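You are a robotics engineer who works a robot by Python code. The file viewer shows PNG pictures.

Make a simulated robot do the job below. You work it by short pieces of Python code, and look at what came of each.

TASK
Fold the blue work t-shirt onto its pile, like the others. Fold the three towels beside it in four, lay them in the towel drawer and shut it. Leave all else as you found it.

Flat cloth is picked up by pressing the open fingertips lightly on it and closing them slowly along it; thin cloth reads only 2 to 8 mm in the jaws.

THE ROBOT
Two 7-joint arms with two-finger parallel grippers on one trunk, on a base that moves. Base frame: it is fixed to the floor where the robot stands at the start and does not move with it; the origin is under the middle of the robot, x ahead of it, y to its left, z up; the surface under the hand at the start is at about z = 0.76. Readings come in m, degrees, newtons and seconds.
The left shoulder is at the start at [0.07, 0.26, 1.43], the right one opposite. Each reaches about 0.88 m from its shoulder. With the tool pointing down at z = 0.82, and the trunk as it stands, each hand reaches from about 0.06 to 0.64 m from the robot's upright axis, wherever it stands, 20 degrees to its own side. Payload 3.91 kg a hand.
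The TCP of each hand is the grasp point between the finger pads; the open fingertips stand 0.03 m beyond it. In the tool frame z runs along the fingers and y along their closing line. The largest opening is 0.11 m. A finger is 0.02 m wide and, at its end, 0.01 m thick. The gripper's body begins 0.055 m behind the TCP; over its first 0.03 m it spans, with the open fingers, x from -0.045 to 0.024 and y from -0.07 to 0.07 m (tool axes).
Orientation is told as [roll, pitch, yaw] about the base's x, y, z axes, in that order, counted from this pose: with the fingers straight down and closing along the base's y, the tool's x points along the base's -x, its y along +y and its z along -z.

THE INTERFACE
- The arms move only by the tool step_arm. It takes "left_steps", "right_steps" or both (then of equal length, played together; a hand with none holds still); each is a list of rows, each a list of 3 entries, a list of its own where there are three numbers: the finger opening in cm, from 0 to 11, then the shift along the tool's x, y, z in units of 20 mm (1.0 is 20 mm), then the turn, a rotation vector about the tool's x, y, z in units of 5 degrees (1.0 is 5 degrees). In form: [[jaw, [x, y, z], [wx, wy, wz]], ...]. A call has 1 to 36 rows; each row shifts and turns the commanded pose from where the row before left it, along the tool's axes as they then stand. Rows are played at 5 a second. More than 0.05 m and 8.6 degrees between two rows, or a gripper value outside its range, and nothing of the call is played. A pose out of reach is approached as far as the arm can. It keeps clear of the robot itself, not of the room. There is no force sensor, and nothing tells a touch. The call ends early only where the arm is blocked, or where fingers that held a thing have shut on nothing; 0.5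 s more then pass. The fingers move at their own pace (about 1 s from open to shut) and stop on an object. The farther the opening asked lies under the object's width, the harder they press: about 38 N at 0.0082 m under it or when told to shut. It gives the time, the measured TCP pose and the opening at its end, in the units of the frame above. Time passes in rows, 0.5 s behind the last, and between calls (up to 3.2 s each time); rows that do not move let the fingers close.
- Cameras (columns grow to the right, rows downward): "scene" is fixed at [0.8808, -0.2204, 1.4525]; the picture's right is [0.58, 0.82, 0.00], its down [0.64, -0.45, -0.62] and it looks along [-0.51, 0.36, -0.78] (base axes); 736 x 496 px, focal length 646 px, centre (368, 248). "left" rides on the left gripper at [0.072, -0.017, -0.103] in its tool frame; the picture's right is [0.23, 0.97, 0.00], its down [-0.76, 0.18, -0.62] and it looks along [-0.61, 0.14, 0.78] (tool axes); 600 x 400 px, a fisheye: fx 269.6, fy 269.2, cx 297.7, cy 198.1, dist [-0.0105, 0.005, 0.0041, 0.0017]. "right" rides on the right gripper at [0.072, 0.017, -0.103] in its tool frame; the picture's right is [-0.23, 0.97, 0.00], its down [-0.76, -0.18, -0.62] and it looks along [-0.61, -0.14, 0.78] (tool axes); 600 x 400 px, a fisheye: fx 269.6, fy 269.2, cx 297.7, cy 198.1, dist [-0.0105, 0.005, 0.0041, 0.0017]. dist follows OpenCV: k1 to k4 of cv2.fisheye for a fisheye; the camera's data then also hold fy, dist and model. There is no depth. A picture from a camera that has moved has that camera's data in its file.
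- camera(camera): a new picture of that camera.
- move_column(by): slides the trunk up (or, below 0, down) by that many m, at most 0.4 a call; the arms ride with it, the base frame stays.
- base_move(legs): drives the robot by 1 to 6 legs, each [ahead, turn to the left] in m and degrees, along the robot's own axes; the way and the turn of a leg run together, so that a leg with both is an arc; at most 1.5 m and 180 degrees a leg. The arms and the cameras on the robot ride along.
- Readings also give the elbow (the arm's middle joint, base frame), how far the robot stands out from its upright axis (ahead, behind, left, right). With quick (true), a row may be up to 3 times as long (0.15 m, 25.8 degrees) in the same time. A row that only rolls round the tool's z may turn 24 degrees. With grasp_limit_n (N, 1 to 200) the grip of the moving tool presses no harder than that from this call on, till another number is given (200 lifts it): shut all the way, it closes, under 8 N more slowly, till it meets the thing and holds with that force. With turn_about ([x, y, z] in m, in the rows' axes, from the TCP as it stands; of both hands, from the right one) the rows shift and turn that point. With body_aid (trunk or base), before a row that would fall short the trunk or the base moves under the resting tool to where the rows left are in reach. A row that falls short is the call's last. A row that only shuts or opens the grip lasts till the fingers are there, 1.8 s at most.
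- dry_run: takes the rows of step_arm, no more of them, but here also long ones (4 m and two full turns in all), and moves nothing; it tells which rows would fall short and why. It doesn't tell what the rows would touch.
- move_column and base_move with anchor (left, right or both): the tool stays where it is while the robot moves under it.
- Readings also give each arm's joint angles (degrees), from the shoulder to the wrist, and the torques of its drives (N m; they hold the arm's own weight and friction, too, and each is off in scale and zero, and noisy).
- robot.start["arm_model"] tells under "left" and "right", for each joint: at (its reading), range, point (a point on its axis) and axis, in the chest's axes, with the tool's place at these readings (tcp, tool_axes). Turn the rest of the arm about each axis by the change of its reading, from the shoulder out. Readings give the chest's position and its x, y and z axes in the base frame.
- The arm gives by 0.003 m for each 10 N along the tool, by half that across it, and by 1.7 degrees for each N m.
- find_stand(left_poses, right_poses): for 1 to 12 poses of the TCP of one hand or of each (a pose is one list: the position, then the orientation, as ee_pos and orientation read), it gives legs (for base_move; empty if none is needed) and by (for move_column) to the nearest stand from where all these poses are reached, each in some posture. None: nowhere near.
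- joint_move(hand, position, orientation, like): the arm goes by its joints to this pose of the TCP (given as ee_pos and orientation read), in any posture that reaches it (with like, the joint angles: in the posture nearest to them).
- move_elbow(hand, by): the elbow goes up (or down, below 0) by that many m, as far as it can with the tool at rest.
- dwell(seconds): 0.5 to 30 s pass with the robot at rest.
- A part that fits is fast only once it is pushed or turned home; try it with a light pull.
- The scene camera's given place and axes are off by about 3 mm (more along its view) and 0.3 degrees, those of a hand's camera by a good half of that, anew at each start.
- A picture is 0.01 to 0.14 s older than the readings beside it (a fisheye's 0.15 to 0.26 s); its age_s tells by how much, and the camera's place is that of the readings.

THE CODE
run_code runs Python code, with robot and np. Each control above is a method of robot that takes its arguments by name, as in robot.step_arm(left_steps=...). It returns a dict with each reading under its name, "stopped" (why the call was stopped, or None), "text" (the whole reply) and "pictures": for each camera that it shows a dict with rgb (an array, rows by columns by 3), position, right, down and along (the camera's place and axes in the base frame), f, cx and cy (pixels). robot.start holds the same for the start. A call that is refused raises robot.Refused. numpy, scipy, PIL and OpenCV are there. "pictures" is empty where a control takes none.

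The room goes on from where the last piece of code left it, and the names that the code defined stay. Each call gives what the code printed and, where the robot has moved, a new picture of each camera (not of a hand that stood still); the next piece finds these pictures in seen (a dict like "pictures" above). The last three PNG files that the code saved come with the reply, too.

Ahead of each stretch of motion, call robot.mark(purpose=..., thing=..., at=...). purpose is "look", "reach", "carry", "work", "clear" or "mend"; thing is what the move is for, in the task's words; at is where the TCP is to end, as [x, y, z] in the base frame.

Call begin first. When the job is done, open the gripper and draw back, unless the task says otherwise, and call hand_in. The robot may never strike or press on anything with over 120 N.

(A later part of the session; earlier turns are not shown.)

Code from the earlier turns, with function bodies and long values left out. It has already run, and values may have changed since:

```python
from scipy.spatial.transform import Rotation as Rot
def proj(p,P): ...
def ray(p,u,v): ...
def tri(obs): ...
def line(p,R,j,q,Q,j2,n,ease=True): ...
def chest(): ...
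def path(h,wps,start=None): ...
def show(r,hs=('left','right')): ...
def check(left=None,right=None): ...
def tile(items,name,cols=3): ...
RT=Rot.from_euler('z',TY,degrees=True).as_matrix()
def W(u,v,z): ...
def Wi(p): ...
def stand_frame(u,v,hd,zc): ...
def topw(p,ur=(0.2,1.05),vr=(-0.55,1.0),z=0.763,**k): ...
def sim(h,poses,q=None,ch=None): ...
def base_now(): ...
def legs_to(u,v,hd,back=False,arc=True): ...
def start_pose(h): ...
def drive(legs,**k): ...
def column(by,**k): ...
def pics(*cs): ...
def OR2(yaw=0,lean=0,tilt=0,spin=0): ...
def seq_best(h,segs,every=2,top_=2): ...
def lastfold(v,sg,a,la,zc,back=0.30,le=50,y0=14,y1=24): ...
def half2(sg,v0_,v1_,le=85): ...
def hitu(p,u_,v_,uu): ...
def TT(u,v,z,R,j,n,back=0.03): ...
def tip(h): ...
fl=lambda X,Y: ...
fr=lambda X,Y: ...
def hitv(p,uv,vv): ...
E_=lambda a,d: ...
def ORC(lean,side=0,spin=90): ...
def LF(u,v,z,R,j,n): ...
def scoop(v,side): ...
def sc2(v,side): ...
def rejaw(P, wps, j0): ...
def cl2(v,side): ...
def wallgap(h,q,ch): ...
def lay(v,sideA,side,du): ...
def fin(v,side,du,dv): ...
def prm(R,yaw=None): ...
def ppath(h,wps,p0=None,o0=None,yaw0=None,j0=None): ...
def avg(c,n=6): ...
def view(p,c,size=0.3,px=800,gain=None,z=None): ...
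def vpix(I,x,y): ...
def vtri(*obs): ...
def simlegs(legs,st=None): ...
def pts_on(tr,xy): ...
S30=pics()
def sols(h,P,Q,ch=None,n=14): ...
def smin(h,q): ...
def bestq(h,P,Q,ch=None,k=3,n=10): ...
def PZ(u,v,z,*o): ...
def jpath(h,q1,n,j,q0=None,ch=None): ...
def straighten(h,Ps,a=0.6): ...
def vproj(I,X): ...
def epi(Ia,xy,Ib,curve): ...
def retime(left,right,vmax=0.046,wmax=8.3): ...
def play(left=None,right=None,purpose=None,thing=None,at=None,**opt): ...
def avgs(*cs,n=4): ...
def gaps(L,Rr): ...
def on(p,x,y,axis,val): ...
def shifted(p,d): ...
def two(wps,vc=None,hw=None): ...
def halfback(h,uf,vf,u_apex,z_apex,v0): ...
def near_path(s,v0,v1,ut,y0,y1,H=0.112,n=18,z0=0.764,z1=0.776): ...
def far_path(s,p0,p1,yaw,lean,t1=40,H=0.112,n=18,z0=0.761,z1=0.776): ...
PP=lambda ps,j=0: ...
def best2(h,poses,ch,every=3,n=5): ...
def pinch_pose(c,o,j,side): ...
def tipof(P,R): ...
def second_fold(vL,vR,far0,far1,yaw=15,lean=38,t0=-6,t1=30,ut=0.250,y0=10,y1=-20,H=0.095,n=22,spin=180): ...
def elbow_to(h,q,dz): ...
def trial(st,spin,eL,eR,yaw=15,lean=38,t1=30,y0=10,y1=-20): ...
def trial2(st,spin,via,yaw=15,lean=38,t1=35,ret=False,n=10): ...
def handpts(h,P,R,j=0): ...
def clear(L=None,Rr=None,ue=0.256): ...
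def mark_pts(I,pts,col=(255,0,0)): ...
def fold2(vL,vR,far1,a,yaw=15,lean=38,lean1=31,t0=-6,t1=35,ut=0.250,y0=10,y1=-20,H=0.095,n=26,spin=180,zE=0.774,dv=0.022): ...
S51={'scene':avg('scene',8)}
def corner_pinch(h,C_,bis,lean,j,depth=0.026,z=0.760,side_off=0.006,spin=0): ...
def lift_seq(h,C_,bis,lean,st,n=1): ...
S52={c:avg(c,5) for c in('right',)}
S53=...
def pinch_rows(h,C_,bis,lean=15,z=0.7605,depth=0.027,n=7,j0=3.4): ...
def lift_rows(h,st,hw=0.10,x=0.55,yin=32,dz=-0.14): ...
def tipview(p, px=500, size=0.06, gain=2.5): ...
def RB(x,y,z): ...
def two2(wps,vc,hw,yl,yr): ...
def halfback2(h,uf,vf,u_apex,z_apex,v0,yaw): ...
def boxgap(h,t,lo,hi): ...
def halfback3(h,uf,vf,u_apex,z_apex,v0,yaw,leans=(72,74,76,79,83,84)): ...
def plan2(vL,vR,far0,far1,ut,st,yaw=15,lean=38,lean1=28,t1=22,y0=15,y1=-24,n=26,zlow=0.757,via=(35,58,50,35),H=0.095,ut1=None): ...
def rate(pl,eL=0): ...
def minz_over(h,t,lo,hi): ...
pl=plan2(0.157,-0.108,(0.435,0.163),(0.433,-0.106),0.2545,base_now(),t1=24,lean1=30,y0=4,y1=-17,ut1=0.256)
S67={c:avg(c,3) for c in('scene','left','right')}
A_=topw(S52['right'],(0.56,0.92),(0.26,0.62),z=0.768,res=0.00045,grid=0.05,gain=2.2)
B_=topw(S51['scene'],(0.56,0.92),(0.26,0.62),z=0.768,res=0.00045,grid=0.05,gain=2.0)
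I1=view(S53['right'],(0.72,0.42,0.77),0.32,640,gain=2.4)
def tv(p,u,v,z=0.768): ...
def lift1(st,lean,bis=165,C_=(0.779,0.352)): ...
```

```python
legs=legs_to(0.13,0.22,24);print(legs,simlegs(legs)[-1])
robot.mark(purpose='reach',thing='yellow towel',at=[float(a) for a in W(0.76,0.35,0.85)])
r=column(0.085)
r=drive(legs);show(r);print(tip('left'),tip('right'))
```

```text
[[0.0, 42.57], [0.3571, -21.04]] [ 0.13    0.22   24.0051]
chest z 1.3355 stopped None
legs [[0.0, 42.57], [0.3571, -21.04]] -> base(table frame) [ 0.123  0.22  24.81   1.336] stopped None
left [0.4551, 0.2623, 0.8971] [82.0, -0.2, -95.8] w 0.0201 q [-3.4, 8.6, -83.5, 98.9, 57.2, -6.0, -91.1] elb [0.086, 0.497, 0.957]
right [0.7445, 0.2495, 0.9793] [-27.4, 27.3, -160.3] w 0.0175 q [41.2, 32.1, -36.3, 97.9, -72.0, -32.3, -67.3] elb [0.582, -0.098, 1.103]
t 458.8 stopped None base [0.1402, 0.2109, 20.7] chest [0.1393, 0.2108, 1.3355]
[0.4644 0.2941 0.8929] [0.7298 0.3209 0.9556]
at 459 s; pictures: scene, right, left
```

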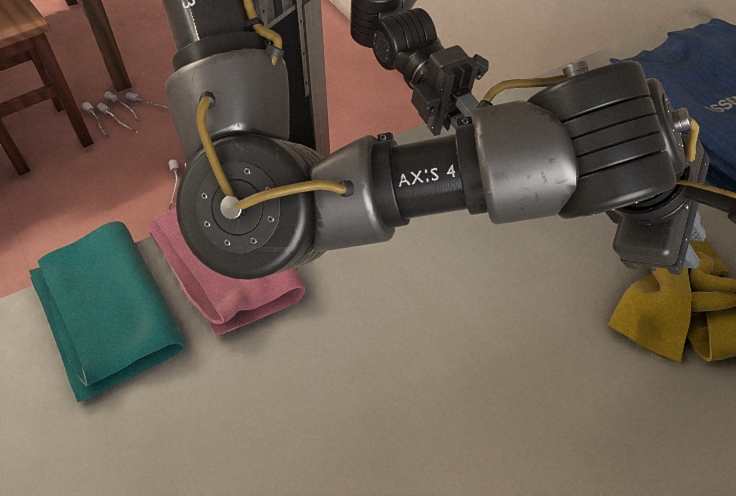

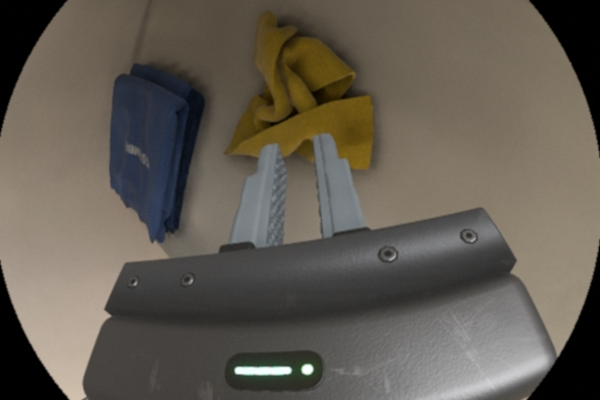

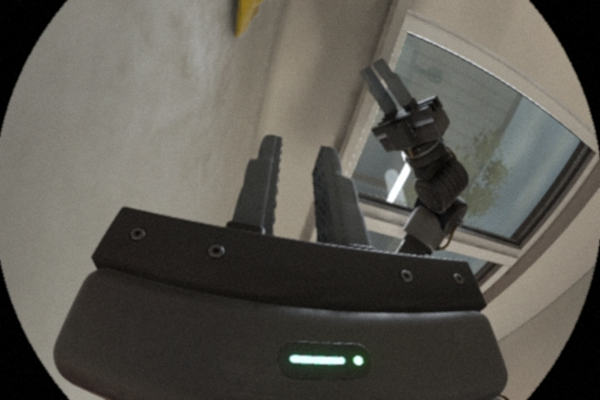

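```python
(P,R),o=corner_pinch('right',(0.778,0.354),165,14,4.2,depth=0.035,z=0.81);t=tipof(P,R)
Rr=ppath('right',[(*t,o,4.2,24)]);q=sim('right',Rr);sim('right',lift1(base_now(),14),q);clear(None,Rr)
if check(None,Rr):
    r=play(None,Rr,'reach','yellow towel')
    S68={c:avg(c,3) for c in('right',)}
    V=[view(S68['right'],(0.755,0.355,0.768),0.16,800,gain=2.4)];V[0].save('/tmp/a.png')
```

```text
right margin 6.8 j5 at 10 / 24 end [ 46.    6.3 -23.8  44.6 -63.7 -57.2  27.8] elbow [0.579 0.067 1.093] min elbow z 1.087
right margin 4.8 j5 at 4 / 12 end [ 39.1  12.7  -0.1 116.  -73.6  -0.4 -24.1] elbow [0.566 0.005 1.068] min elbow z 1.027
right body-table 0.129 @ 23 finger-table 0.05 @ 23
{'right_steps': (24, np.float64(0.0064), np.float64(5.8))}
every row is in reach
right err mm [-0.9  1.3  0.2]
right [0.7865, 0.2986, 0.8417] [0.4, -13.8, 70.6] w 0.0414 q [49.6, 8.2, -34.7, 42.6, -65.5, -48.3, 35.7] elb [0.592, 0.065, 1.111]
t 464.0 stopped None base [0.1402, 0.2109, 20.7] chest [0.1385, 0.2114, 1.3361]
at 464 s; pictures: scene, right, a.png
```

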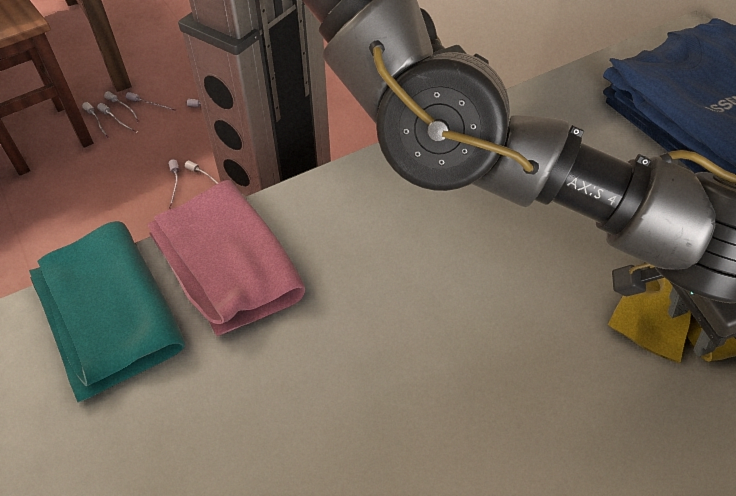

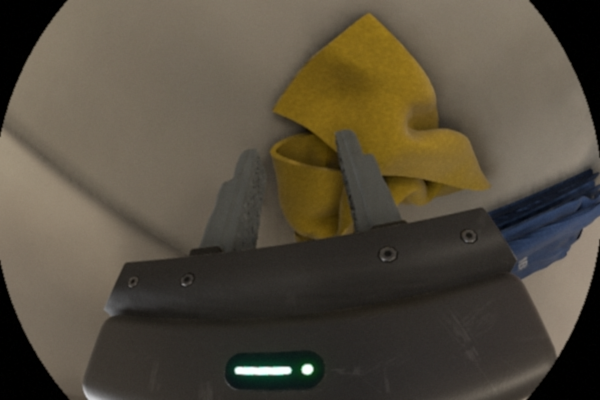

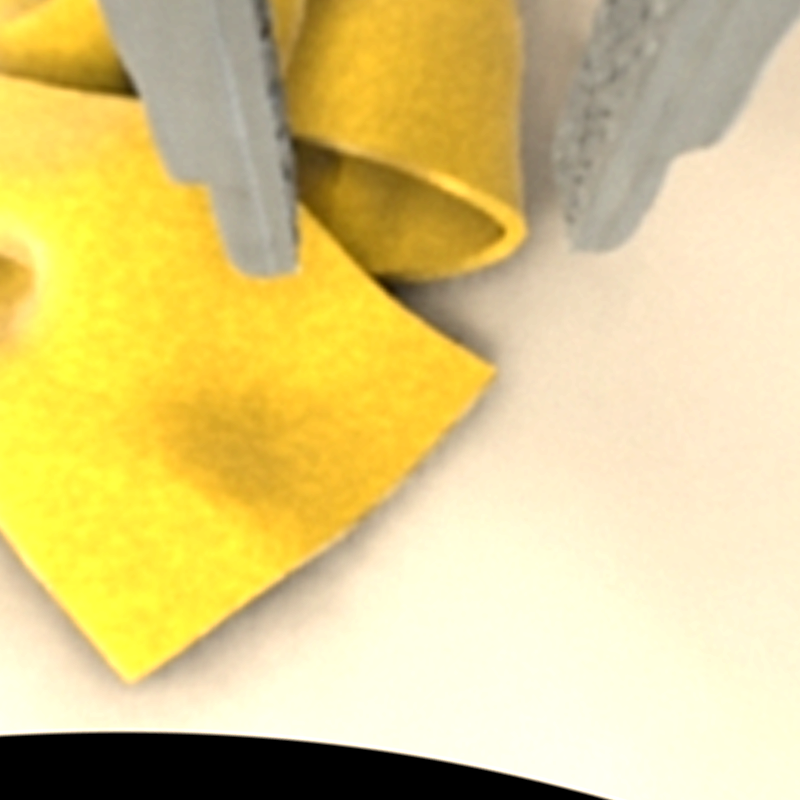

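```python
X,res=tri([vpix(V[0],497,370),tv(S52['right'],0.780,0.353),vpix(I1,497,344)]);Y1=Wi(X);print(Y1,res,on(*vpix(V[0],497,370),2,0.767))
print(on(*vpix(V[0],395,295),2,0.772),on(*vpix(V[0],390,495),2,0.769))
Y1=on(*vpix(V[0],497,370),2,0.767)
def pinch_rows2(h,C_,bis,lean,z,depth,j0,n=7,feed=0.003):
    (P,R),o=corner_pinch(h,C_,bis,lean,j0,depth=depth,z=z,side_off=0.008);t=tipof(P,R)
    A=ppath(h,[(t[0],t[1],t[2]+0.014,o,j0,n-3),(*t,o,j0,3)])
    js=list(np.arange(j0-0.5,0.9,-0.5))+[0,0]
    for k,j in enumerate(js):
        (P,R),_=corner_pinch(h,C_,bis,lean,max(j,0.6),depth=depth-feed*k/len(js),z=z,side_off=0.008);A.append((P,R,float(j)))
    return A
Rr=pinch_rows2('right',Y1[:2],166,12,0.7612,0.036,4.2);sim('right',Rr)
if check(None,Rr):
    r=play(None,Rr,'reach','yellow towel')
    S69={c:avg(c,3) for c in('right',)}
    view(S69['right'],tip('right'),0.09,600,gain=2.6).save('/tmp/a.png')
```

```text
[0.7787 0.3555 0.7653] [0.0016820392421310745, 0.0017193322717028417, 0.0008415353323179749] [0.776 0.355 0.767]
[0.762 0.377 0.772] [0.746 0.336 0.769]
right margin 17.8 j4 at 6 / 15 end [ 47.8   5.8 -39.   36.  -56.3 -45.3  28.3] elbow [0.58  0.079 1.1  ] min elbow z 1.1
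{'right_steps': (15, np.float64(0.0106), np.float64(0.8))}
every row is in reach
right err mm [0.5 0.6 3.4]
right [0.7702, 0.3031, 0.796] [0.0, -12.3, 71.7] w 0.003 q [47.8, 5.9, -38.7, 36.6, -56.7, -45.5, 28.8] elb [0.58, 0.078, 1.1]
t 467.0 stopped None base [0.1402, 0.2109, 20.7] chest [0.1378, 0.2106, 1.3361]
at 467 s; pictures: scene, right, a.png
```

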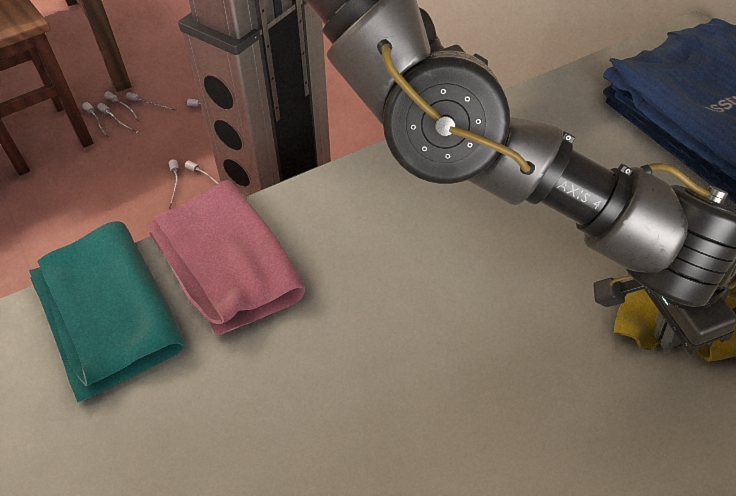

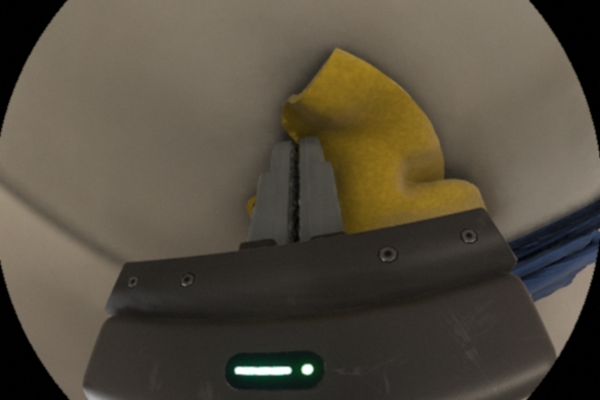

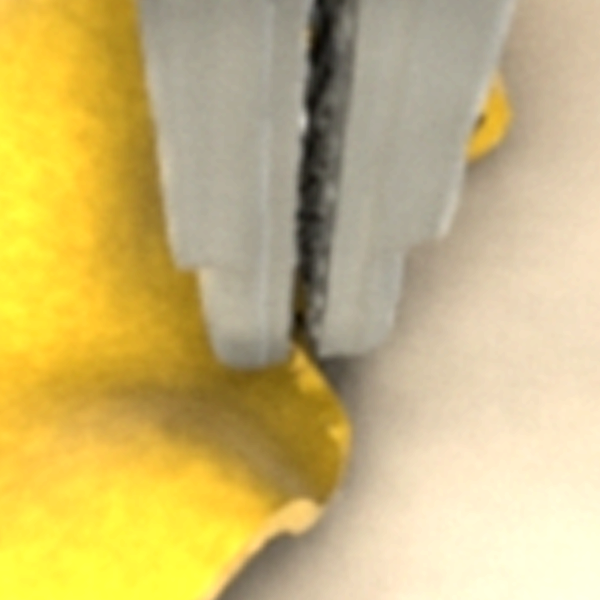

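```python
hd=base_now()[2];p,R=start_pose('right');t=tipof(p,R);o=prm(R);E=np.array(RB(0.54,-0.07,1.30));m=(t+E)/2
Rr=ppath('right',[(t[0]-0.01,t[1],t[2]+0.08,(o[0],o[1]+10,0,5),0,6),(m[0]+0.01,m[1],m[2]+0.02,(hd+60,62,0,45),0,12),(*E,(hd+65,92,0,90),0,14)])
L=ppath('left',[(*RB(0.36,0.08,0.97),(hd-40,84,0,-60),3.5,12),(*RB(0.42,0.17,1.06),(hd-60,82,0,0),3.5,20)])
sim('right',Rr);q=sim('left',L);clear(L,Rr);print(wallgap('left',q,chest()))
if check(L,Rr): r=play(L,Rr,'work','yellow towel')
```

```text
right margin 8.0 j5 at 9 / 32 end [ 40.   24.2  -8.  123.5 -61.4  -7.8 -15.2] elbow [ 0.579 -0.063  1.09 ] min elbow z 1.064
left margin 13.1 j4 at 21 / 32 end [ 30.7  69.5 -76.7 128.9  11.3   4.4  47.9] elbow [0.073 0.832 1.202] min elbow z 0.96
left body-table 0.081 @ 0 finger-table 0.1118 @ 0
right body-table 0.093 @ 0 finger-table 0.0132 @ 0
hand-hand 0.209 @ 0
0.07526875226880125
{'left_steps': (32, np.float64(0.0181), np.float64(3.3)), 'right_steps': (32, np.float64(0.0179), np.float64(6.1))}
every row is in reach
left err mm [ -29.7 -114.1  -91.2]
right err mm [  76.6  -10.6 -332.8]
left [0.4185, 0.4223, 0.973] [83.1, -29.6, -105.9] w 0.0353 q [5.2, 43.4, -82.0, 127.0, 42.1, -9.2, -48.5] elb [0.057, 0.713, 1.041]
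right [0.7422, 0.2946, 0.9662] [-17.9, -37.7, 103.5] w 0.0 q [39.6, 25.0, -32.5, 89.9, -70.3, -31.0, 34.8] elb [0.574, -0.058, 1.083]
t 469.9 stopped stopped in row 13 (right hand): the held thing left the tool; the commanded pose is now the measured one base [0.1402, 0.2109, 20.7] chest [0.1384, 0.2109, 1.3357]
time: 469.9
left_ee_pos: [0.4185, 0.4223, 0.973]
left_orientation: [83.1, -29.6, -105.9]
left_gripper_width: 0.0353
left_joint angles: [5.2, 43.4, -82.0, 127.0, 42.1, -9.2, -48.5]
left_joint torques: [5.31, 6.05, 1.22, 8.54, 0.26, 1.01, -0.01]
left_elbow: [0.057, 0.713, 1.041]
right_ee_pos: [0.7422, 0.2946, 0.9662]
right_orientation: [-17.9, -37.7, 103.5]
right_gripper_width: 0.0
right_joint angles: [39.6, 25.0, -32.5, 89.9, -70.3, -31.0, 34.8]
right_joint torques: [18.84, 1.96, 9.02, 4.86, 0.96, 0.16, -0.23]
right_elbow: [0.574, -0.058, 1.083]
left joints allow a turn about the tool's z of: [120.0, -220.0]
right joints allow a turn about the tool's z of: [140.0, -230.0]
trunk travel left (down, up): [-0.846, 0.094]
robot x, y, heading: [0.1402, 0.2109, 20.7]
stands out: [0.63, 0.28, 0.57, 0.48]
chest position: [0.1384, 0.2109, 1.3357]
chest axes: [[0.936, 0.352, -0.0001], [-0.352, 0.936, 0.0001], [0.0001, -0.0001, 1.0]]
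stopped in row 13 (right hand): the held thing left the tool; the commanded pose is now the measured one
left command reset to reading
right command reset to reading
at 470 s; pictures: scene, right, left
```

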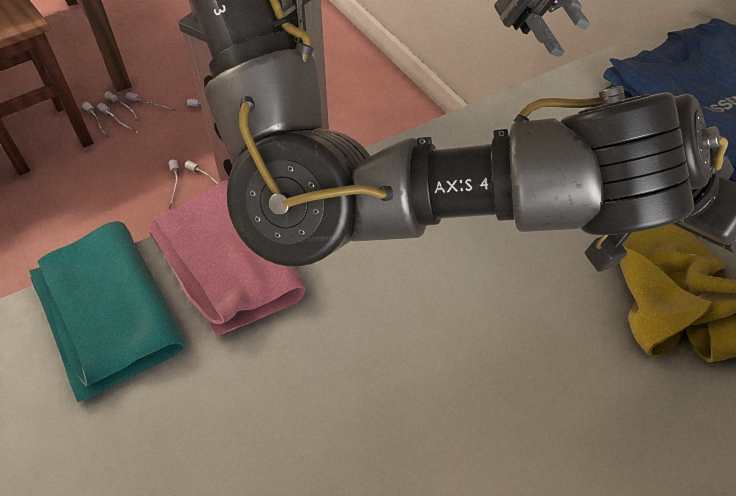

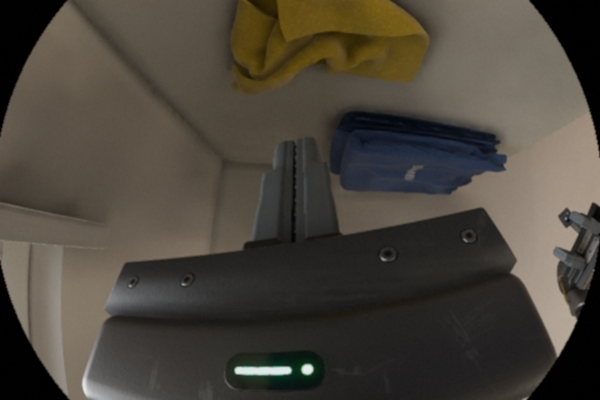

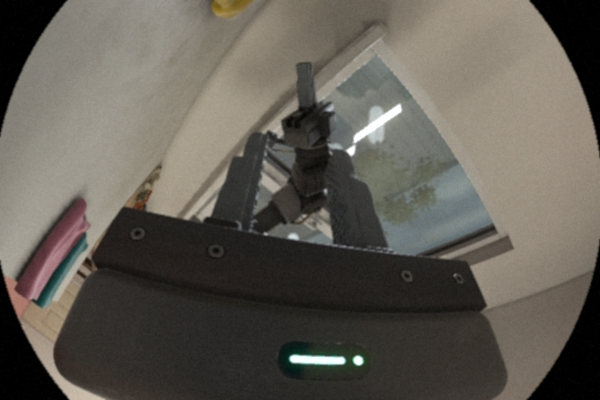

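```python
S70={c:avg(c,4) for c in('scene','right','left')}
A_=topw(S70['right'],(0.54,0.9),(0.26,0.62),z=0.77,res=0.00045,grid=0.05,gain=2.4)
B_=topw(S70['scene'],(0.54,0.9),(0.26,0.62),z=0.77,res=0.00045,grid=0.05,gain=2.0)
tile([A_,B_],'/tmp/a.png',2)
view(S69['right'],(0.745,0.355,0.772),0.05,700,gain=4.0).save('/tmp/b.png')
```

```text
at 471 s; pictures: a.png, b.png
```

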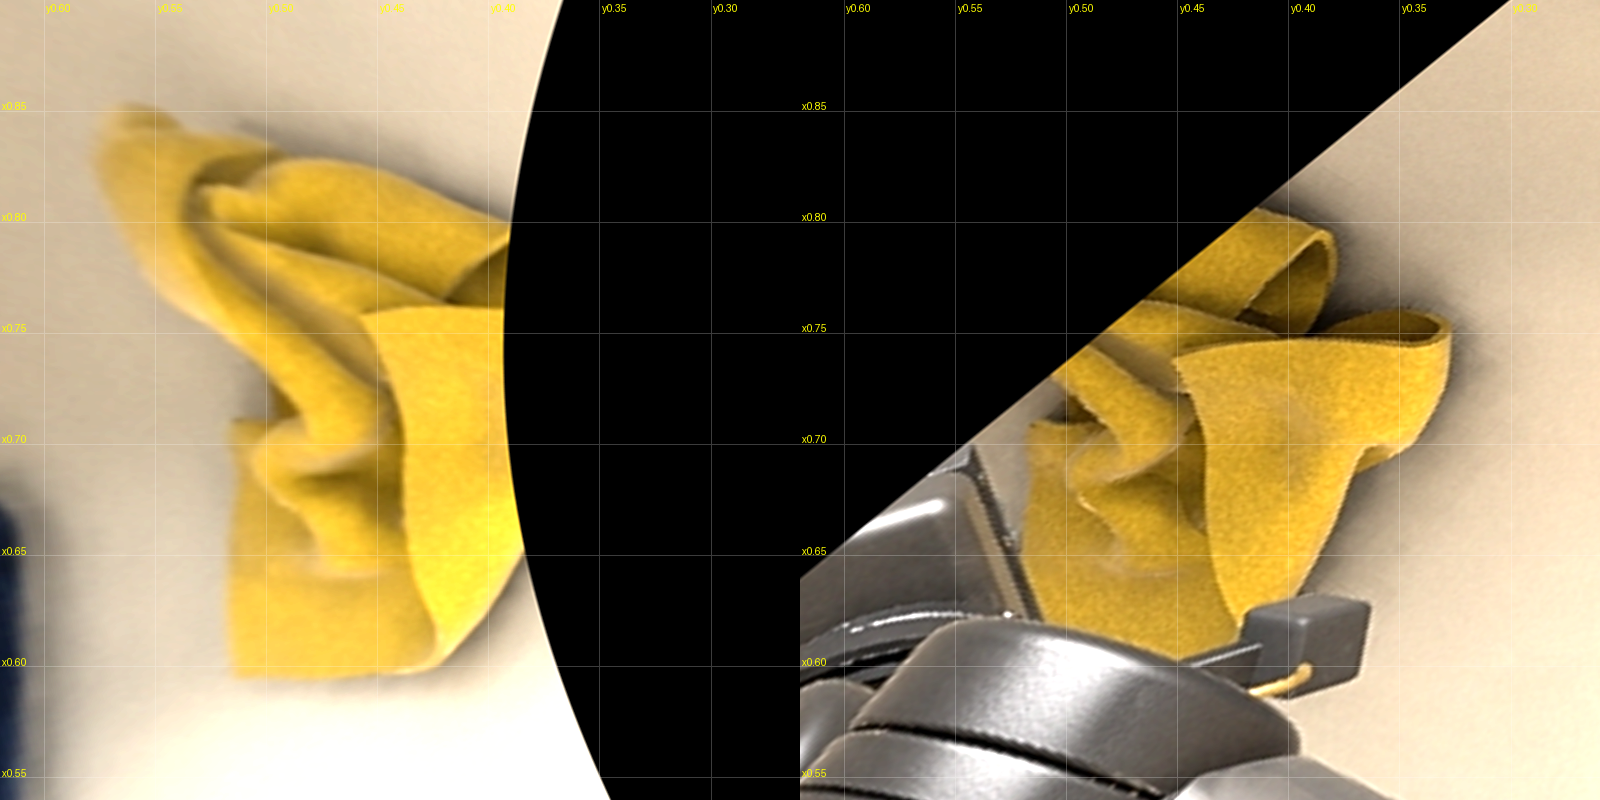

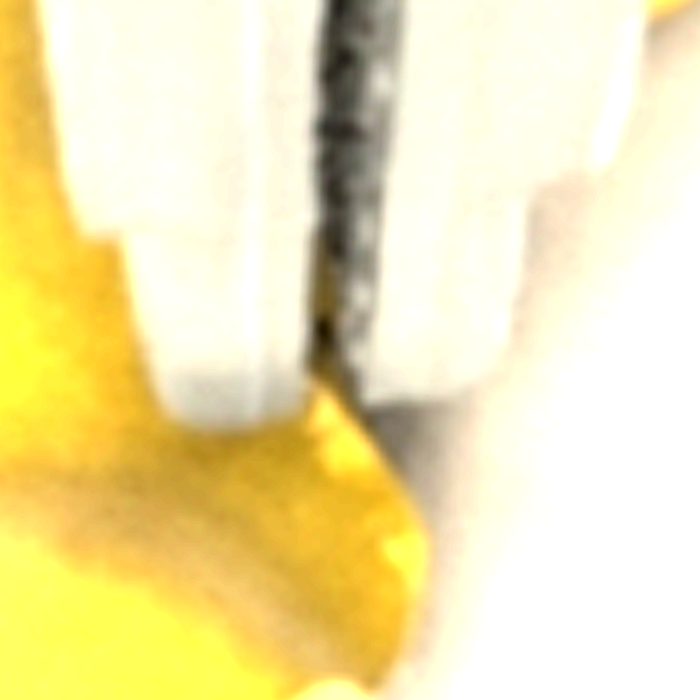

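```python
def tv(p,u,v,z=0.77):
    x,y,_=proj(p,W(u,v,z));return (p,float(x),float(y))
for nm,a,b in(('Y1',(0.757,0.457),(0.738,0.452)),('ridge tip',(0.692,0.505),(0.685,0.498)),('ridge knee',(0.70,0.45),(0.695,0.45)),('long-edge corner',(0.711,0.516),(0.709,0.516))):
    X,res=tri([tv(S70['right'],*a),tv(S70['scene'],*b)]);print(nm,Wi(X).round(4),np.round(res,4))
V=[view(S70[c],(0.73,0.45,0.79),0.2,700,gain=g) for c,g in(('right',2.6),('scene',2.2))]
tile(V,'/tmp/a.png',2)
print(Wi(S70['right']['position']),tip('left'),tip('right'))
```

```text
Y1 [0.7478 0.4144 0.8117] [0.0003 0.0003]
ridge tip [0.6938 0.4709 0.7978] [0.0003 0.0003]
ridge knee [0.7004 0.4334 0.7876] [0.0007 0.0007]
long-edge corner [0.7107 0.5103 0.775 ] [0.0005 0.0005]
[0.7069 0.2253 0.9946] [0.4153 0.444  0.9699] [0.7221 0.3676 0.9436]
at 471 s; pictures: a.png
```

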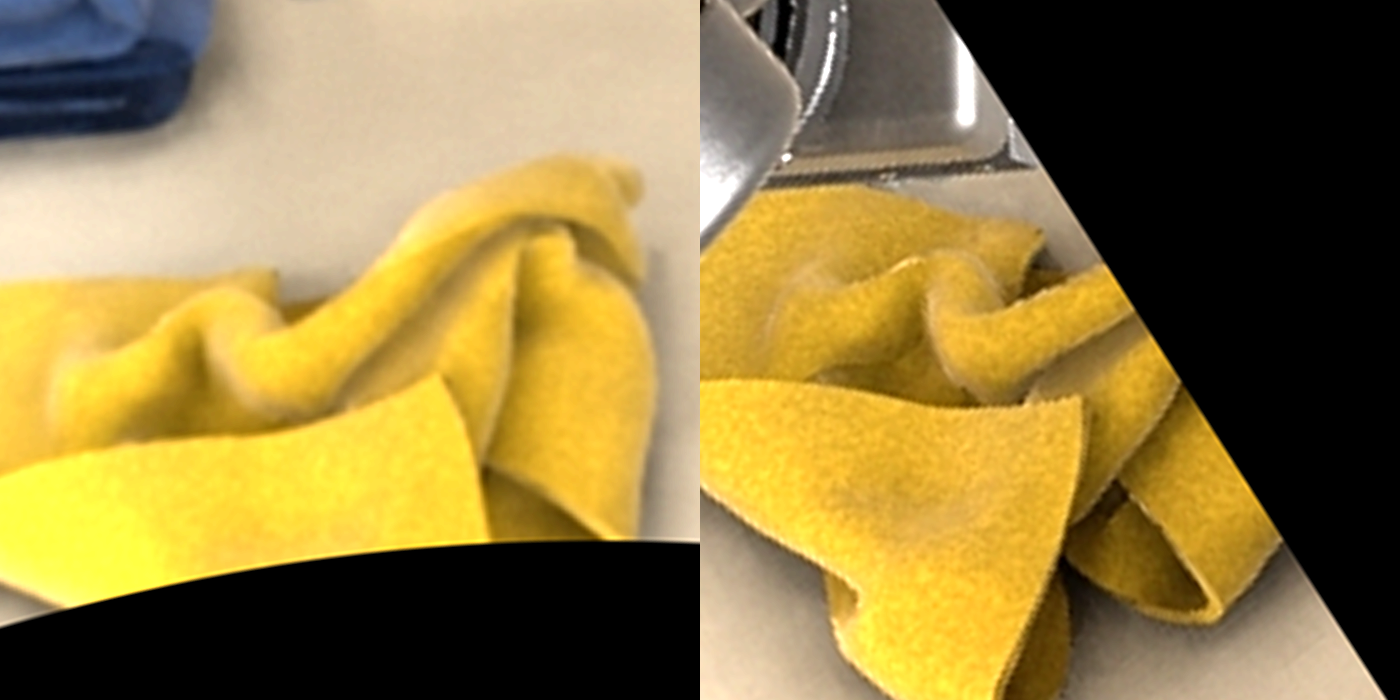

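```python
o=(0,14,0,180);c=np.array([0.728,0.383,0.835])
t=tipof(*pinch_pose(c,o,4.0,(0,-1,0)))
p,R=start_pose('right');print(prm(R))
def spath(h,P1,R1,j,n):
    p,R=start_pose(h);t0=p+0.03*R[:,2];t1=P1+0.03*R1[:,2]
    return [(a-0.03*Q[:,2],Q,j) for a,Q,_ in line(t0,R,j,t1,R1,j,n,True)]
Rr=spath('right',*PZ(*t,*o),4.0,14);q=sim('right',Rr);clear(None,Rr)
hd=base_now()[2];E=np.array(RB(0.54,-0.07,1.30))
def lift2(t,n=1):
    m=(t+E)/2;P0_,R0_=PZ(*t,*o);out=[]
    ks=[(t+[0,0,0.07],OR2(60,22,0,118),5),(m+[0.01,0,0.02],OR2(hd+58,60,0,92),11),(E,OR2(hd+65,92,0,90),13)]
    return path('right',[(W(*a)-0.03*Q[:,2],Q,0,k) for a,Q,k in ks],start=(P0_,R0_))
sim('right',spath('right',*PZ(*(t-[0,0,0.045]),*o),4.0,10)[-1:]+lift2(t-[0,0,0.045]),q)
ok=check(None,Rr)
```

```text
[np.float64(79.85825925036217), np.float64(41.15570729902865), 0, np.float64(21.686379736038518)]
right margin 7.2 j5 at 6 / 14 end [ 63.3   0.9 -75.2  43.8 -70.1 -40.  -33.6] elbow [0.607 0.135 1.173] min elbow z 1.088
right body-table 0.149 @ 13 finger-table 0.075 @ 13
right margin 14.1 j2 at 0 / 30 end [ 47.4  41.  -32.5 124.2 -34.8  -5.7 -12.2] elbow [ 0.599 -0.146  1.154] min elbow z 1.143
{'right_steps': (14, np.float64(0.0105), np.float64(8.3))}
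every row is in reach
at 471 s; pictures: scene
```

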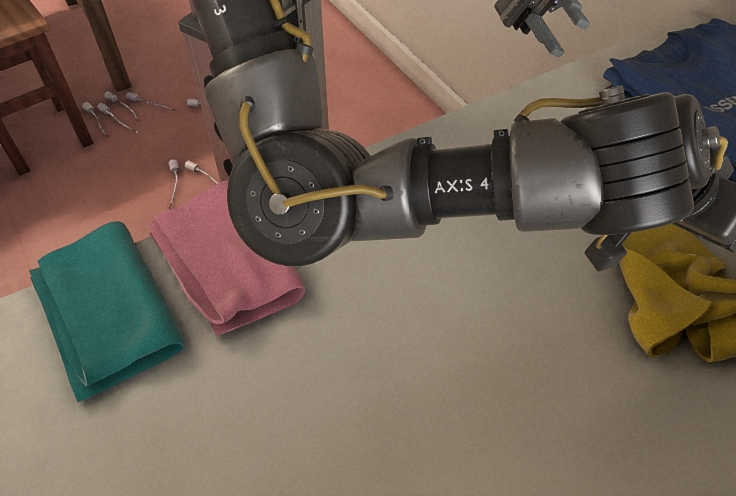

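```python
r=play(None,Rr,'mend','yellow towel')
S71={c:avg(c,4) for c in('right',)}
V=[view(S71['right'],(0.735,0.41,0.80),0.14,700,gain=2.8),view(S70['right'],(0.735,0.41,0.80),0.14,700,gain=2.6)]
tile(V,'/tmp/a.png',2)
```

```text
right err mm [-0.2  0.4  0.3]
right [0.7578, 0.3488, 0.8668] [0.2, 13.9, 176.0] w 0.0399 q [65.6, 0.6, -82.3, 43.9, -69.4, -34.1, -29.7] elb [0.61, 0.139, 1.184]
t 474.1 stopped None base [0.1402, 0.2109, 20.7] chest [0.1383, 0.2112, 1.3367]
at 474 s; pictures: scene, right, a.png
```

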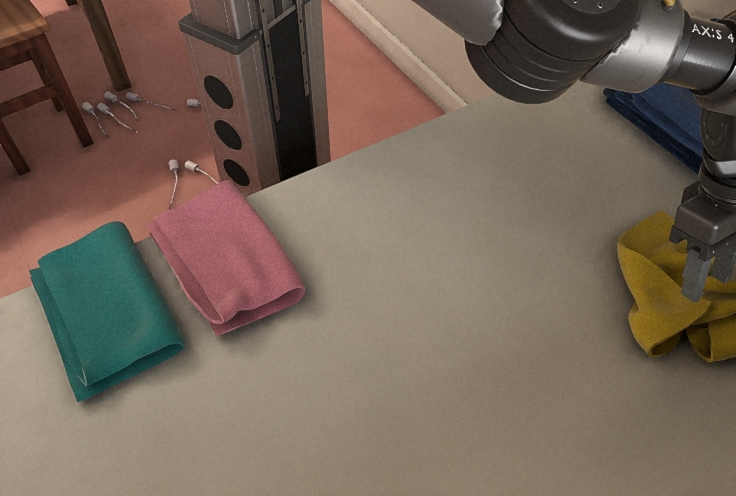

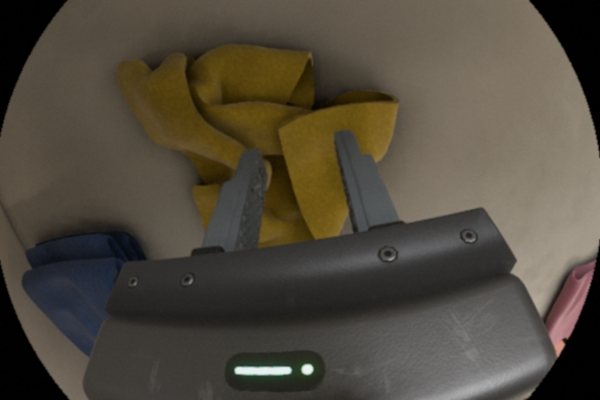

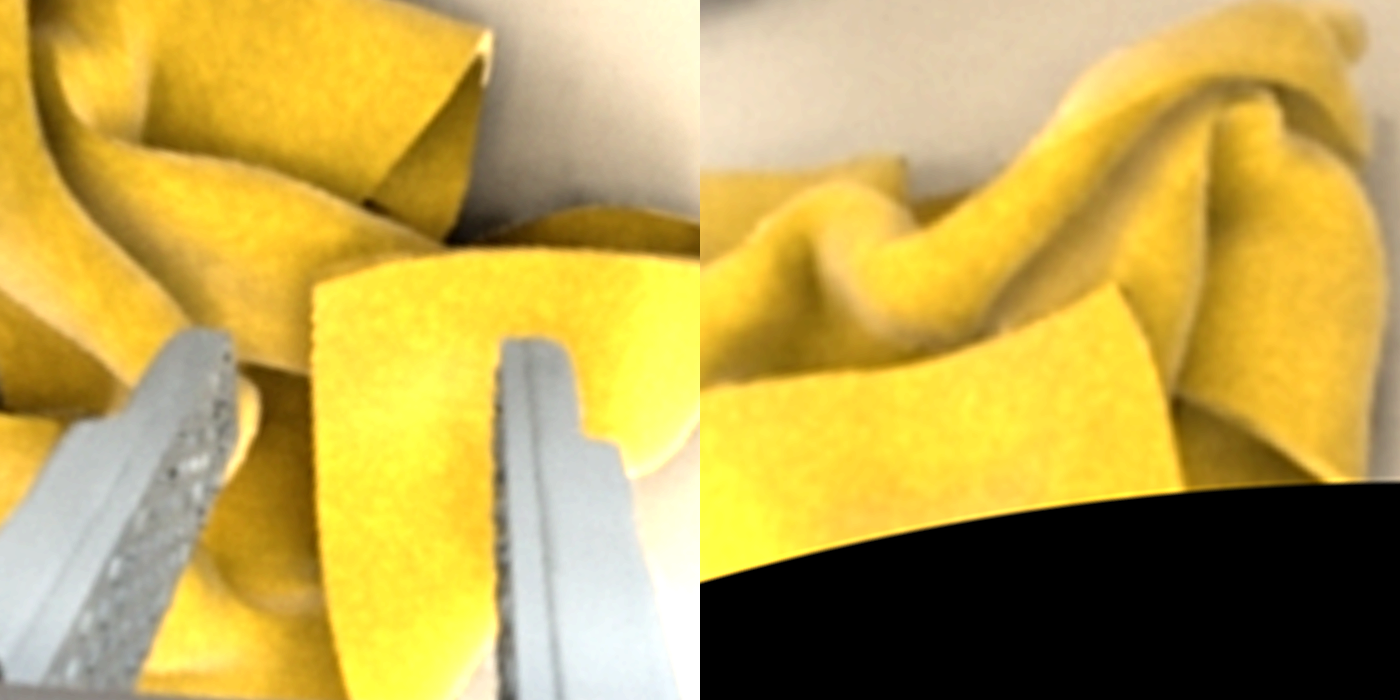

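```python
Va,Vb=V
print('corner',vtri((Va,314,287),(Vb,416,285)))
se=[(416,285),(330,325),(250,358),(150,373),(0,390)]
for xy in((313,340),(315,400),(318,480),(328,600)):print('short edge',epi(Va,xy,Vb,se))
le=[(416,285),(440,325),(468,400),(483,485)]
for xy in((370,266),(450,252),(530,249)):print('long edge',epi(Va,xy,Vb,le))
fo=[(512,130),(508,230),(497,310),(473,395)]
for xy in((270,172),(350,200),(420,232)):print('fold far side',epi(Va,xy,Vb,fo))
print('fold near side',epi(Va,(290,372),Vb,[(430,170),(360,240),(300,310),(290,335)]),epi(Va,(250,363),Vb,[(430,170),(360,240),(300,310),(290,335)]))
```

```text
corner (array([0.7491, 0.4153, 0.8108]), array([0., 0.]))
short edge (array([0.7373, 0.4169, 0.8031]), array([0.0001, 0.0001]))
short edge (array([0.7231, 0.4177, 0.7959]), array([0., 0.]))
short edge (array([0.7041, 0.4178, 0.7918]), array([0., 0.]))
short edge (array([0.6771, 0.4155, 0.7938]), array([0.0001, 0.0001]))
long edge (array([0.7527, 0.4052, 0.8073]), array([0.0001, 0.0001]))
long edge (array([0.755 , 0.3904, 0.8022]), array([0., 0.]))
long edge (array([0.755 , 0.375 , 0.7964]), array([0.0002, 0.0002]))
fold far side (array([0.7698, 0.4254, 0.8008]), array([0.0001, 0.0001]))
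fold far side (array([0.7647, 0.4091, 0.8075]), array([0.0003, 0.0003]))
fold far side (array([0.7604, 0.3952, 0.8233]), array([0.0003, 0.0003]))
fold near side (array([0.7331, 0.4197, 0.8125]), array([0., 0.])) (array([0.7308, 0.4312, 0.7964]), array([0., 0.]))
at 474 s; pictures: none, as the robot has not moved
```

```python
c=np.array([0.709,0.388,0.784]);t=tipof(*pinch_pose(c,o,3.6,(0,-1,0)))
Rr=ppath('right',[(t[0],t[1],t[2]+0.025,o,3.6,4),(*t,o,3.6,4)])
for k,j in enumerate((3.1,2.6,2.1,1.6,1.1,0,0)): Rr.append((*pinch_pose(c+[0,0.0005*k,0],o,max(j,0.6),(0,-1,0)),j))
sim('right',Rr)
if check(None,Rr):
    r=play(None,Rr,'mend','yellow towel')
    S72={c_:avg(c_,3) for c_ in('right','scene')}
    tile([view(S72[c_],tip('right'),0.1,600,gain=2.8) for c_ in('right','scene')],'/tmp/a.png',2)
```

```text
right margin -123.2 reach at 7 / 15 end [  99.   -22.  -146.   139.5  -83.   -70.  -171. ] elbow [0.562 0.261 1.365] min elbow z 1.237
{'right_steps': (15, np.float64(0.0097), np.float64(132.2))}
right hand would fall short: row 2, 3, 4, 5, 6, 7, 8, 9, 10, 11, 12, 13, 14, 15 (row 2: joint 3, 7 at its end (1 is at the shoulder); short by 0.005 m and 59.0 degrees; another posture of the arm reaches the last pose; with body_aid the robot looks for a place from which the rows are in reach)
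at 474 s; pictures: scene
```

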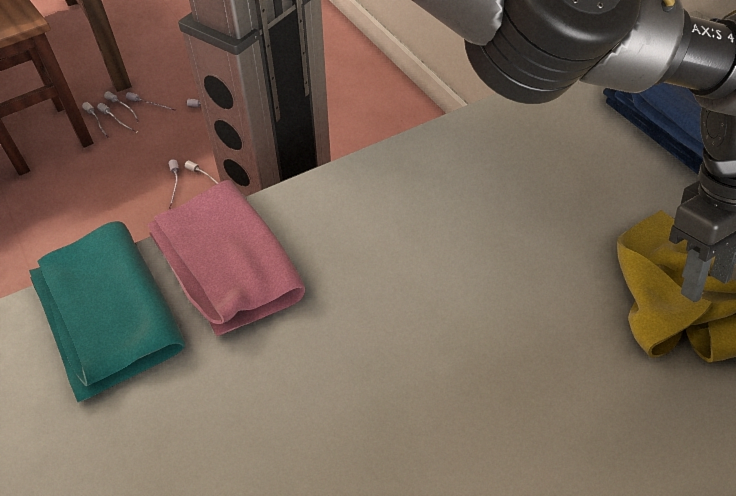

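```python
_ppath=ppath
def ppath(h,wps,p0=None,o0=None,yaw0=None,j0=None):
    if p0 is None:
        p,R=start_pose(h);p0=Wi(p+0.03*R[:,2]);o0=list(prm(R,yaw0))
        if abs(o0[3])>179: o0[3]=180*np.sign((list(wps[0][3])+[0,0,0])[3] or 1)
    return _ppath(h,wps,p0=p0,o0=o0)
Rr=ppath('right',[(t[0],t[1],t[2]+0.025,o,3.6,4),(*t,o,3.6,4)])
for k,j in enumerate((3.1,2.6,2.1,1.6,1.1,0,0)): Rr.append((*pinch_pose(c+[0,0.0005*k,0],o,max(j,0.6),(0,-1,0)),j))
sim('right',Rr)
if check(None,Rr):
    r=play(None,Rr,'mend','yellow towel')
    S72={c_:avg(c_,3) for c_ in('right','scene')}
    tile([view(S72[c_],tip('right'),0.1,600,gain=2.8) for c_ in('right','scene')],'/tmp/a.png',2)
```

```text
right margin 14.1 j2 at 7 / 15 end [ 60.8   0.7 -85.2  43.2 -62.6 -34.7 -31.6] elbow [0.597 0.134 1.154] min elbow z 1.154
{'right_steps': (15, np.float64(0.0097), np.float64(0.0))}
every row is in reach
right err mm [-0.7  0.4 -0.1]
right [0.7377, 0.3412, 0.8154] [0.0, 14.0, 175.9] w 0.0049 q [60.8, 0.7, -85.1, 43.5, -62.6, -34.9, -31.7] elb [0.597, 0.133, 1.154]
t 477.3 stopped None base [0.1402, 0.2109, 20.7] chest [0.1384, 0.211, 1.3367]
at 477 s; pictures: scene, right, a.png
```

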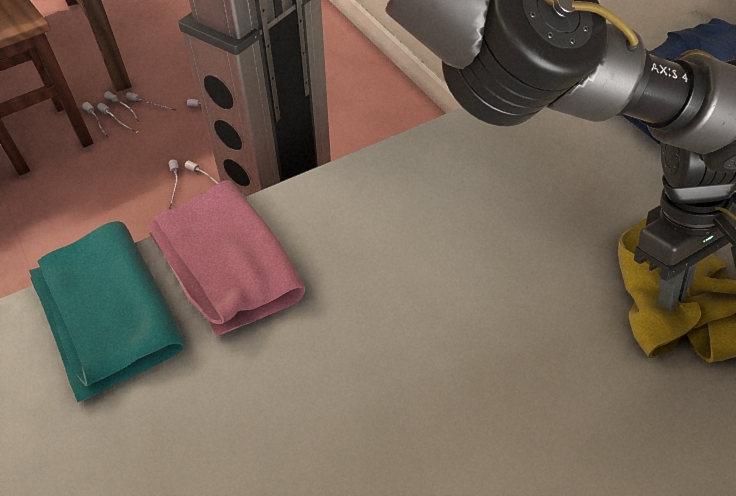

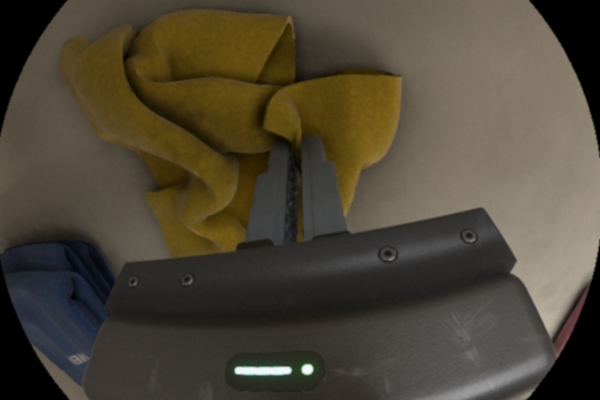

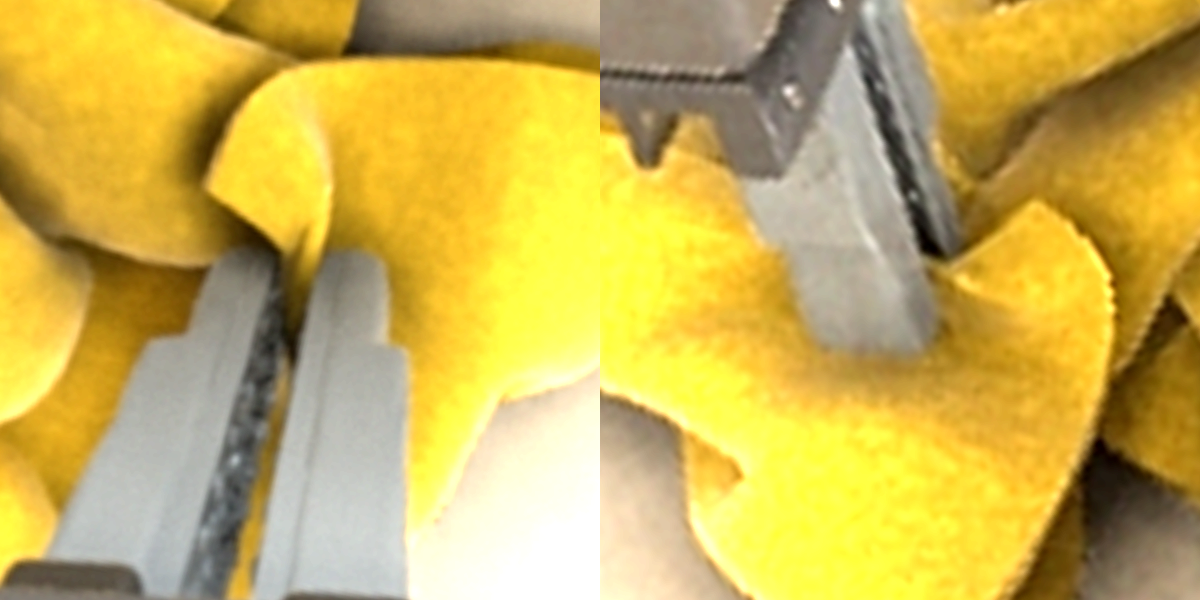

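```python
p,R=start_pose('right');t=tipof(p,R);Rr=lift2(t)
L=ppath('left',[(*RB(0.42,0.17,1.06),(hd-58,82,0,0),3.5,len(Rr))])
sim('right',Rr);q=sim('left',L);clear(L,Rr);print(wallgap('left',q,chest()))
a,b=retime(L,Rr)
if check(a[:36],b[:36]): r=play(L,Rr,'work','yellow towel')
```

```text
right margin 19.7 j4 at 28 / 29 end [ 52.1  45.6 -42.4 124.3 -26.2  -5.2 -11.4] elbow [ 0.605 -0.165  1.183] min elbow z 1.155
left margin 12.4 j4 at 17 / 29 end [ 30.   69.4 -77.4 129.9  13.5   2.1  46.9] elbow [0.072 0.831 1.2  ] min elbow z 1.047
left body-table 0.15 @ 0 finger-table 0.1833 @ 0
right body-table 0.107 @ 0 finger-table 0.0362 @ 0
hand-hand 0.212 @ 0
0.07582625876719074
{'left_steps': (29, np.float64(0.0051), np.float64(2.1)), 'right_steps': (29, np.float64(0.0188), np.float64(3.9))}
every row is in reach
left err mm [0.3 0.5 0.5]
right err mm [ 0.3 -0.1  0.3]
left [0.4484, 0.5365, 1.0647] [-0.2, -81.8, -37.3] w 0.0353 q [29.1, 69.5, -75.6, 130.1, 12.4, 1.9, 47.2] elb [0.071, 0.831, 1.199]
right [0.6665, 0.3055, 1.2993] [-92.1, 0.2, 175.6] w 0.0049 q [51.9, 45.4, -41.6, 124.4, -26.8, -5.3, -11.5] elb [0.6049, -0.164, 1.181]
t 483.7 stopped None base [0.1402, 0.2109, 20.7] chest [0.1385, 0.211, 1.3358]
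at 484 s; pictures: scene, right, left
```

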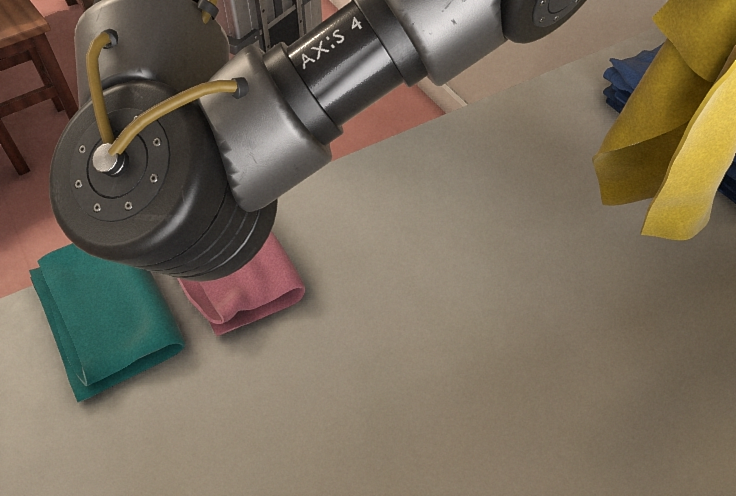

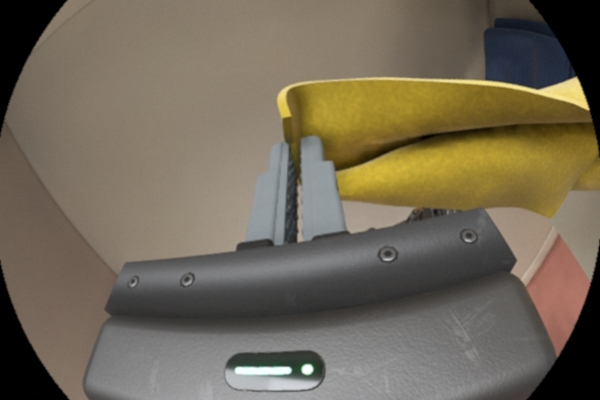

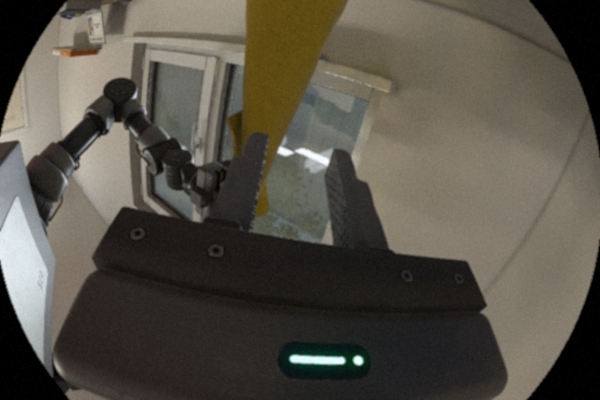

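```python
S73=pics()
V=[view(S73[c_],(0.63,0.37,1.05),0.34,640,gain=g) for c_,g in(('scene',1.6),('right',1.5),('left',2.8))]
tile(V,'/tmp/a.png',3);print(tip('right'),tip('left'))
```

```text
[0.6424 0.3835 1.3004] [0.4327 0.5516 1.0604]
at 487 s; pictures: a.png
```

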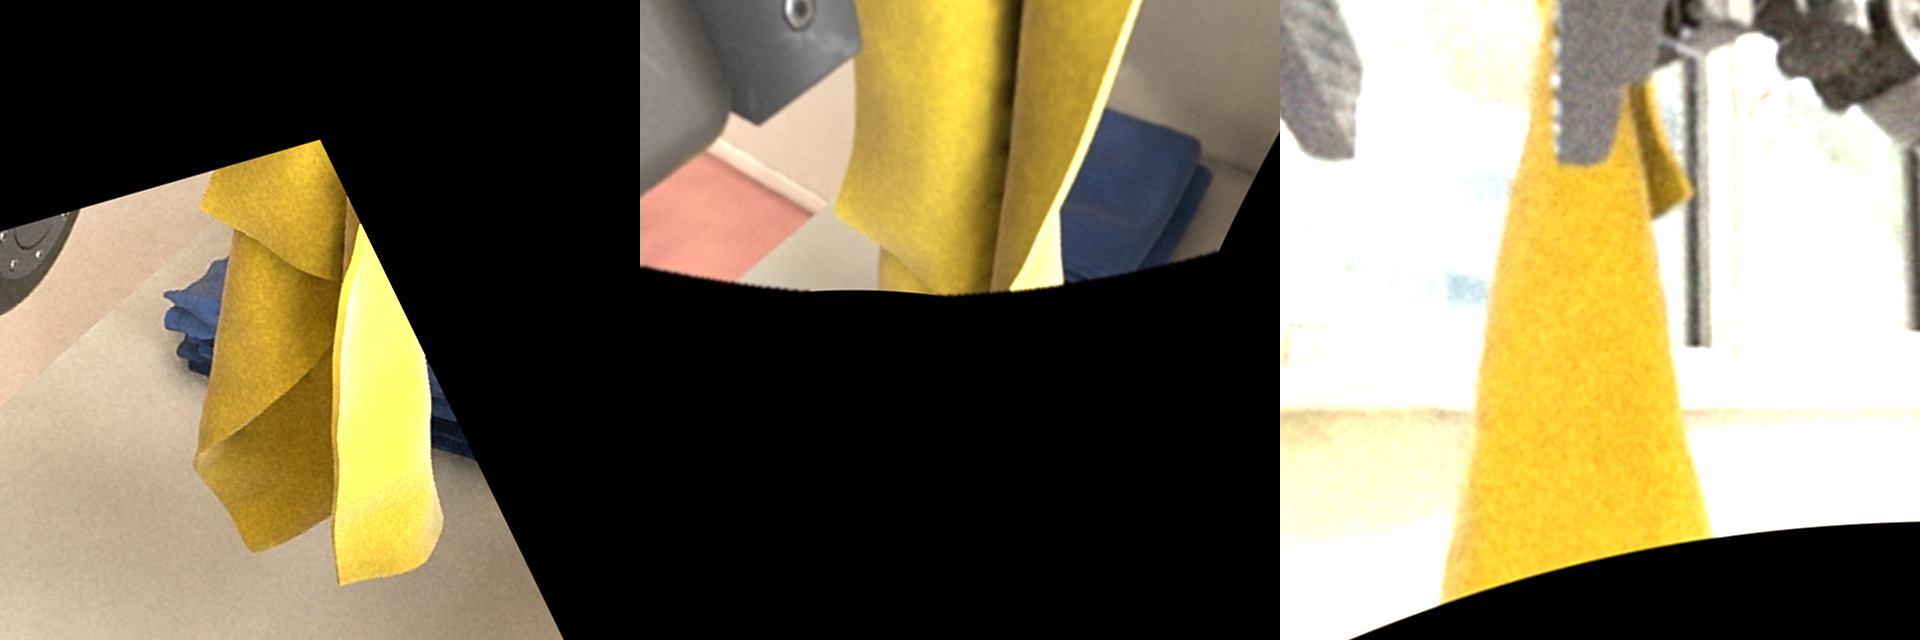

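```python
Vs,Vr,Vl=V
print('corner',vtri((Vs,201,207),(Vr,194,210),(Vl,412,193)))
sb=[(201,207),(240,230),(290,265),(335,280)]
for xy in((240,243),(290,285)):print('bottom',epi(Vr,xy,Vs,sb))
print('bottom L',epi(Vl,(375,217),Vs,sb))
print('edge',epi(Vr,(213,140),Vl,[(412,193),(385,140),(368,85)]))
for nm,I,xy in(('L right sil',Vl,(372,230)),('L left sil',Vl,(225,230)),('S left sil',Vs,(232,235)),('R left sil',Vr,(240,260))):
    p,x,y=vpix(I,*xy);d=RT.T@ray(p,x,y);o_=Wi(p['position']);print(nm,[(o_+d*t_).round(3) for t_ in((0.3,0.36,0.42) if nm[0]!='S' else(0.68,0.74,0.8))])
```

```text
corner (array([0.5698, 0.3564, 1.1086]), array([0.0018, 0.0013, 0.0021]))
bottom (array([0.5947, 0.3567, 1.1003]), array([0.0001, 0.0001]))
bottom (array([0.6217, 0.3577, 1.088 ]), array([0.0002, 0.0002]))
bottom L (array([0.6436, 0.3182, 1.1158]), array([0.0001, 0.0001]))
edge (array([0.5582, 0.385 , 1.1224]), array([0., 0.]))
L right sil [array([0.526, 0.423, 1.073]), array([0.57 , 0.385, 1.086]), array([0.614, 0.346, 1.099])]
L left sil [array([0.559, 0.469, 1.072]), array([0.61 , 0.44 , 1.085]), array([0.661, 0.411, 1.098])]
S left sil [array([0.595, 0.342, 1.107]), array([0.568, 0.387, 1.077]), array([0.541, 0.431, 1.046])]
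R left sil [array([0.568, 0.378, 1.049]), array([0.539, 0.403, 1.003]), array([0.51 , 0.428, 0.957])]
at 487 s; pictures: none, as the robot has not moved
```

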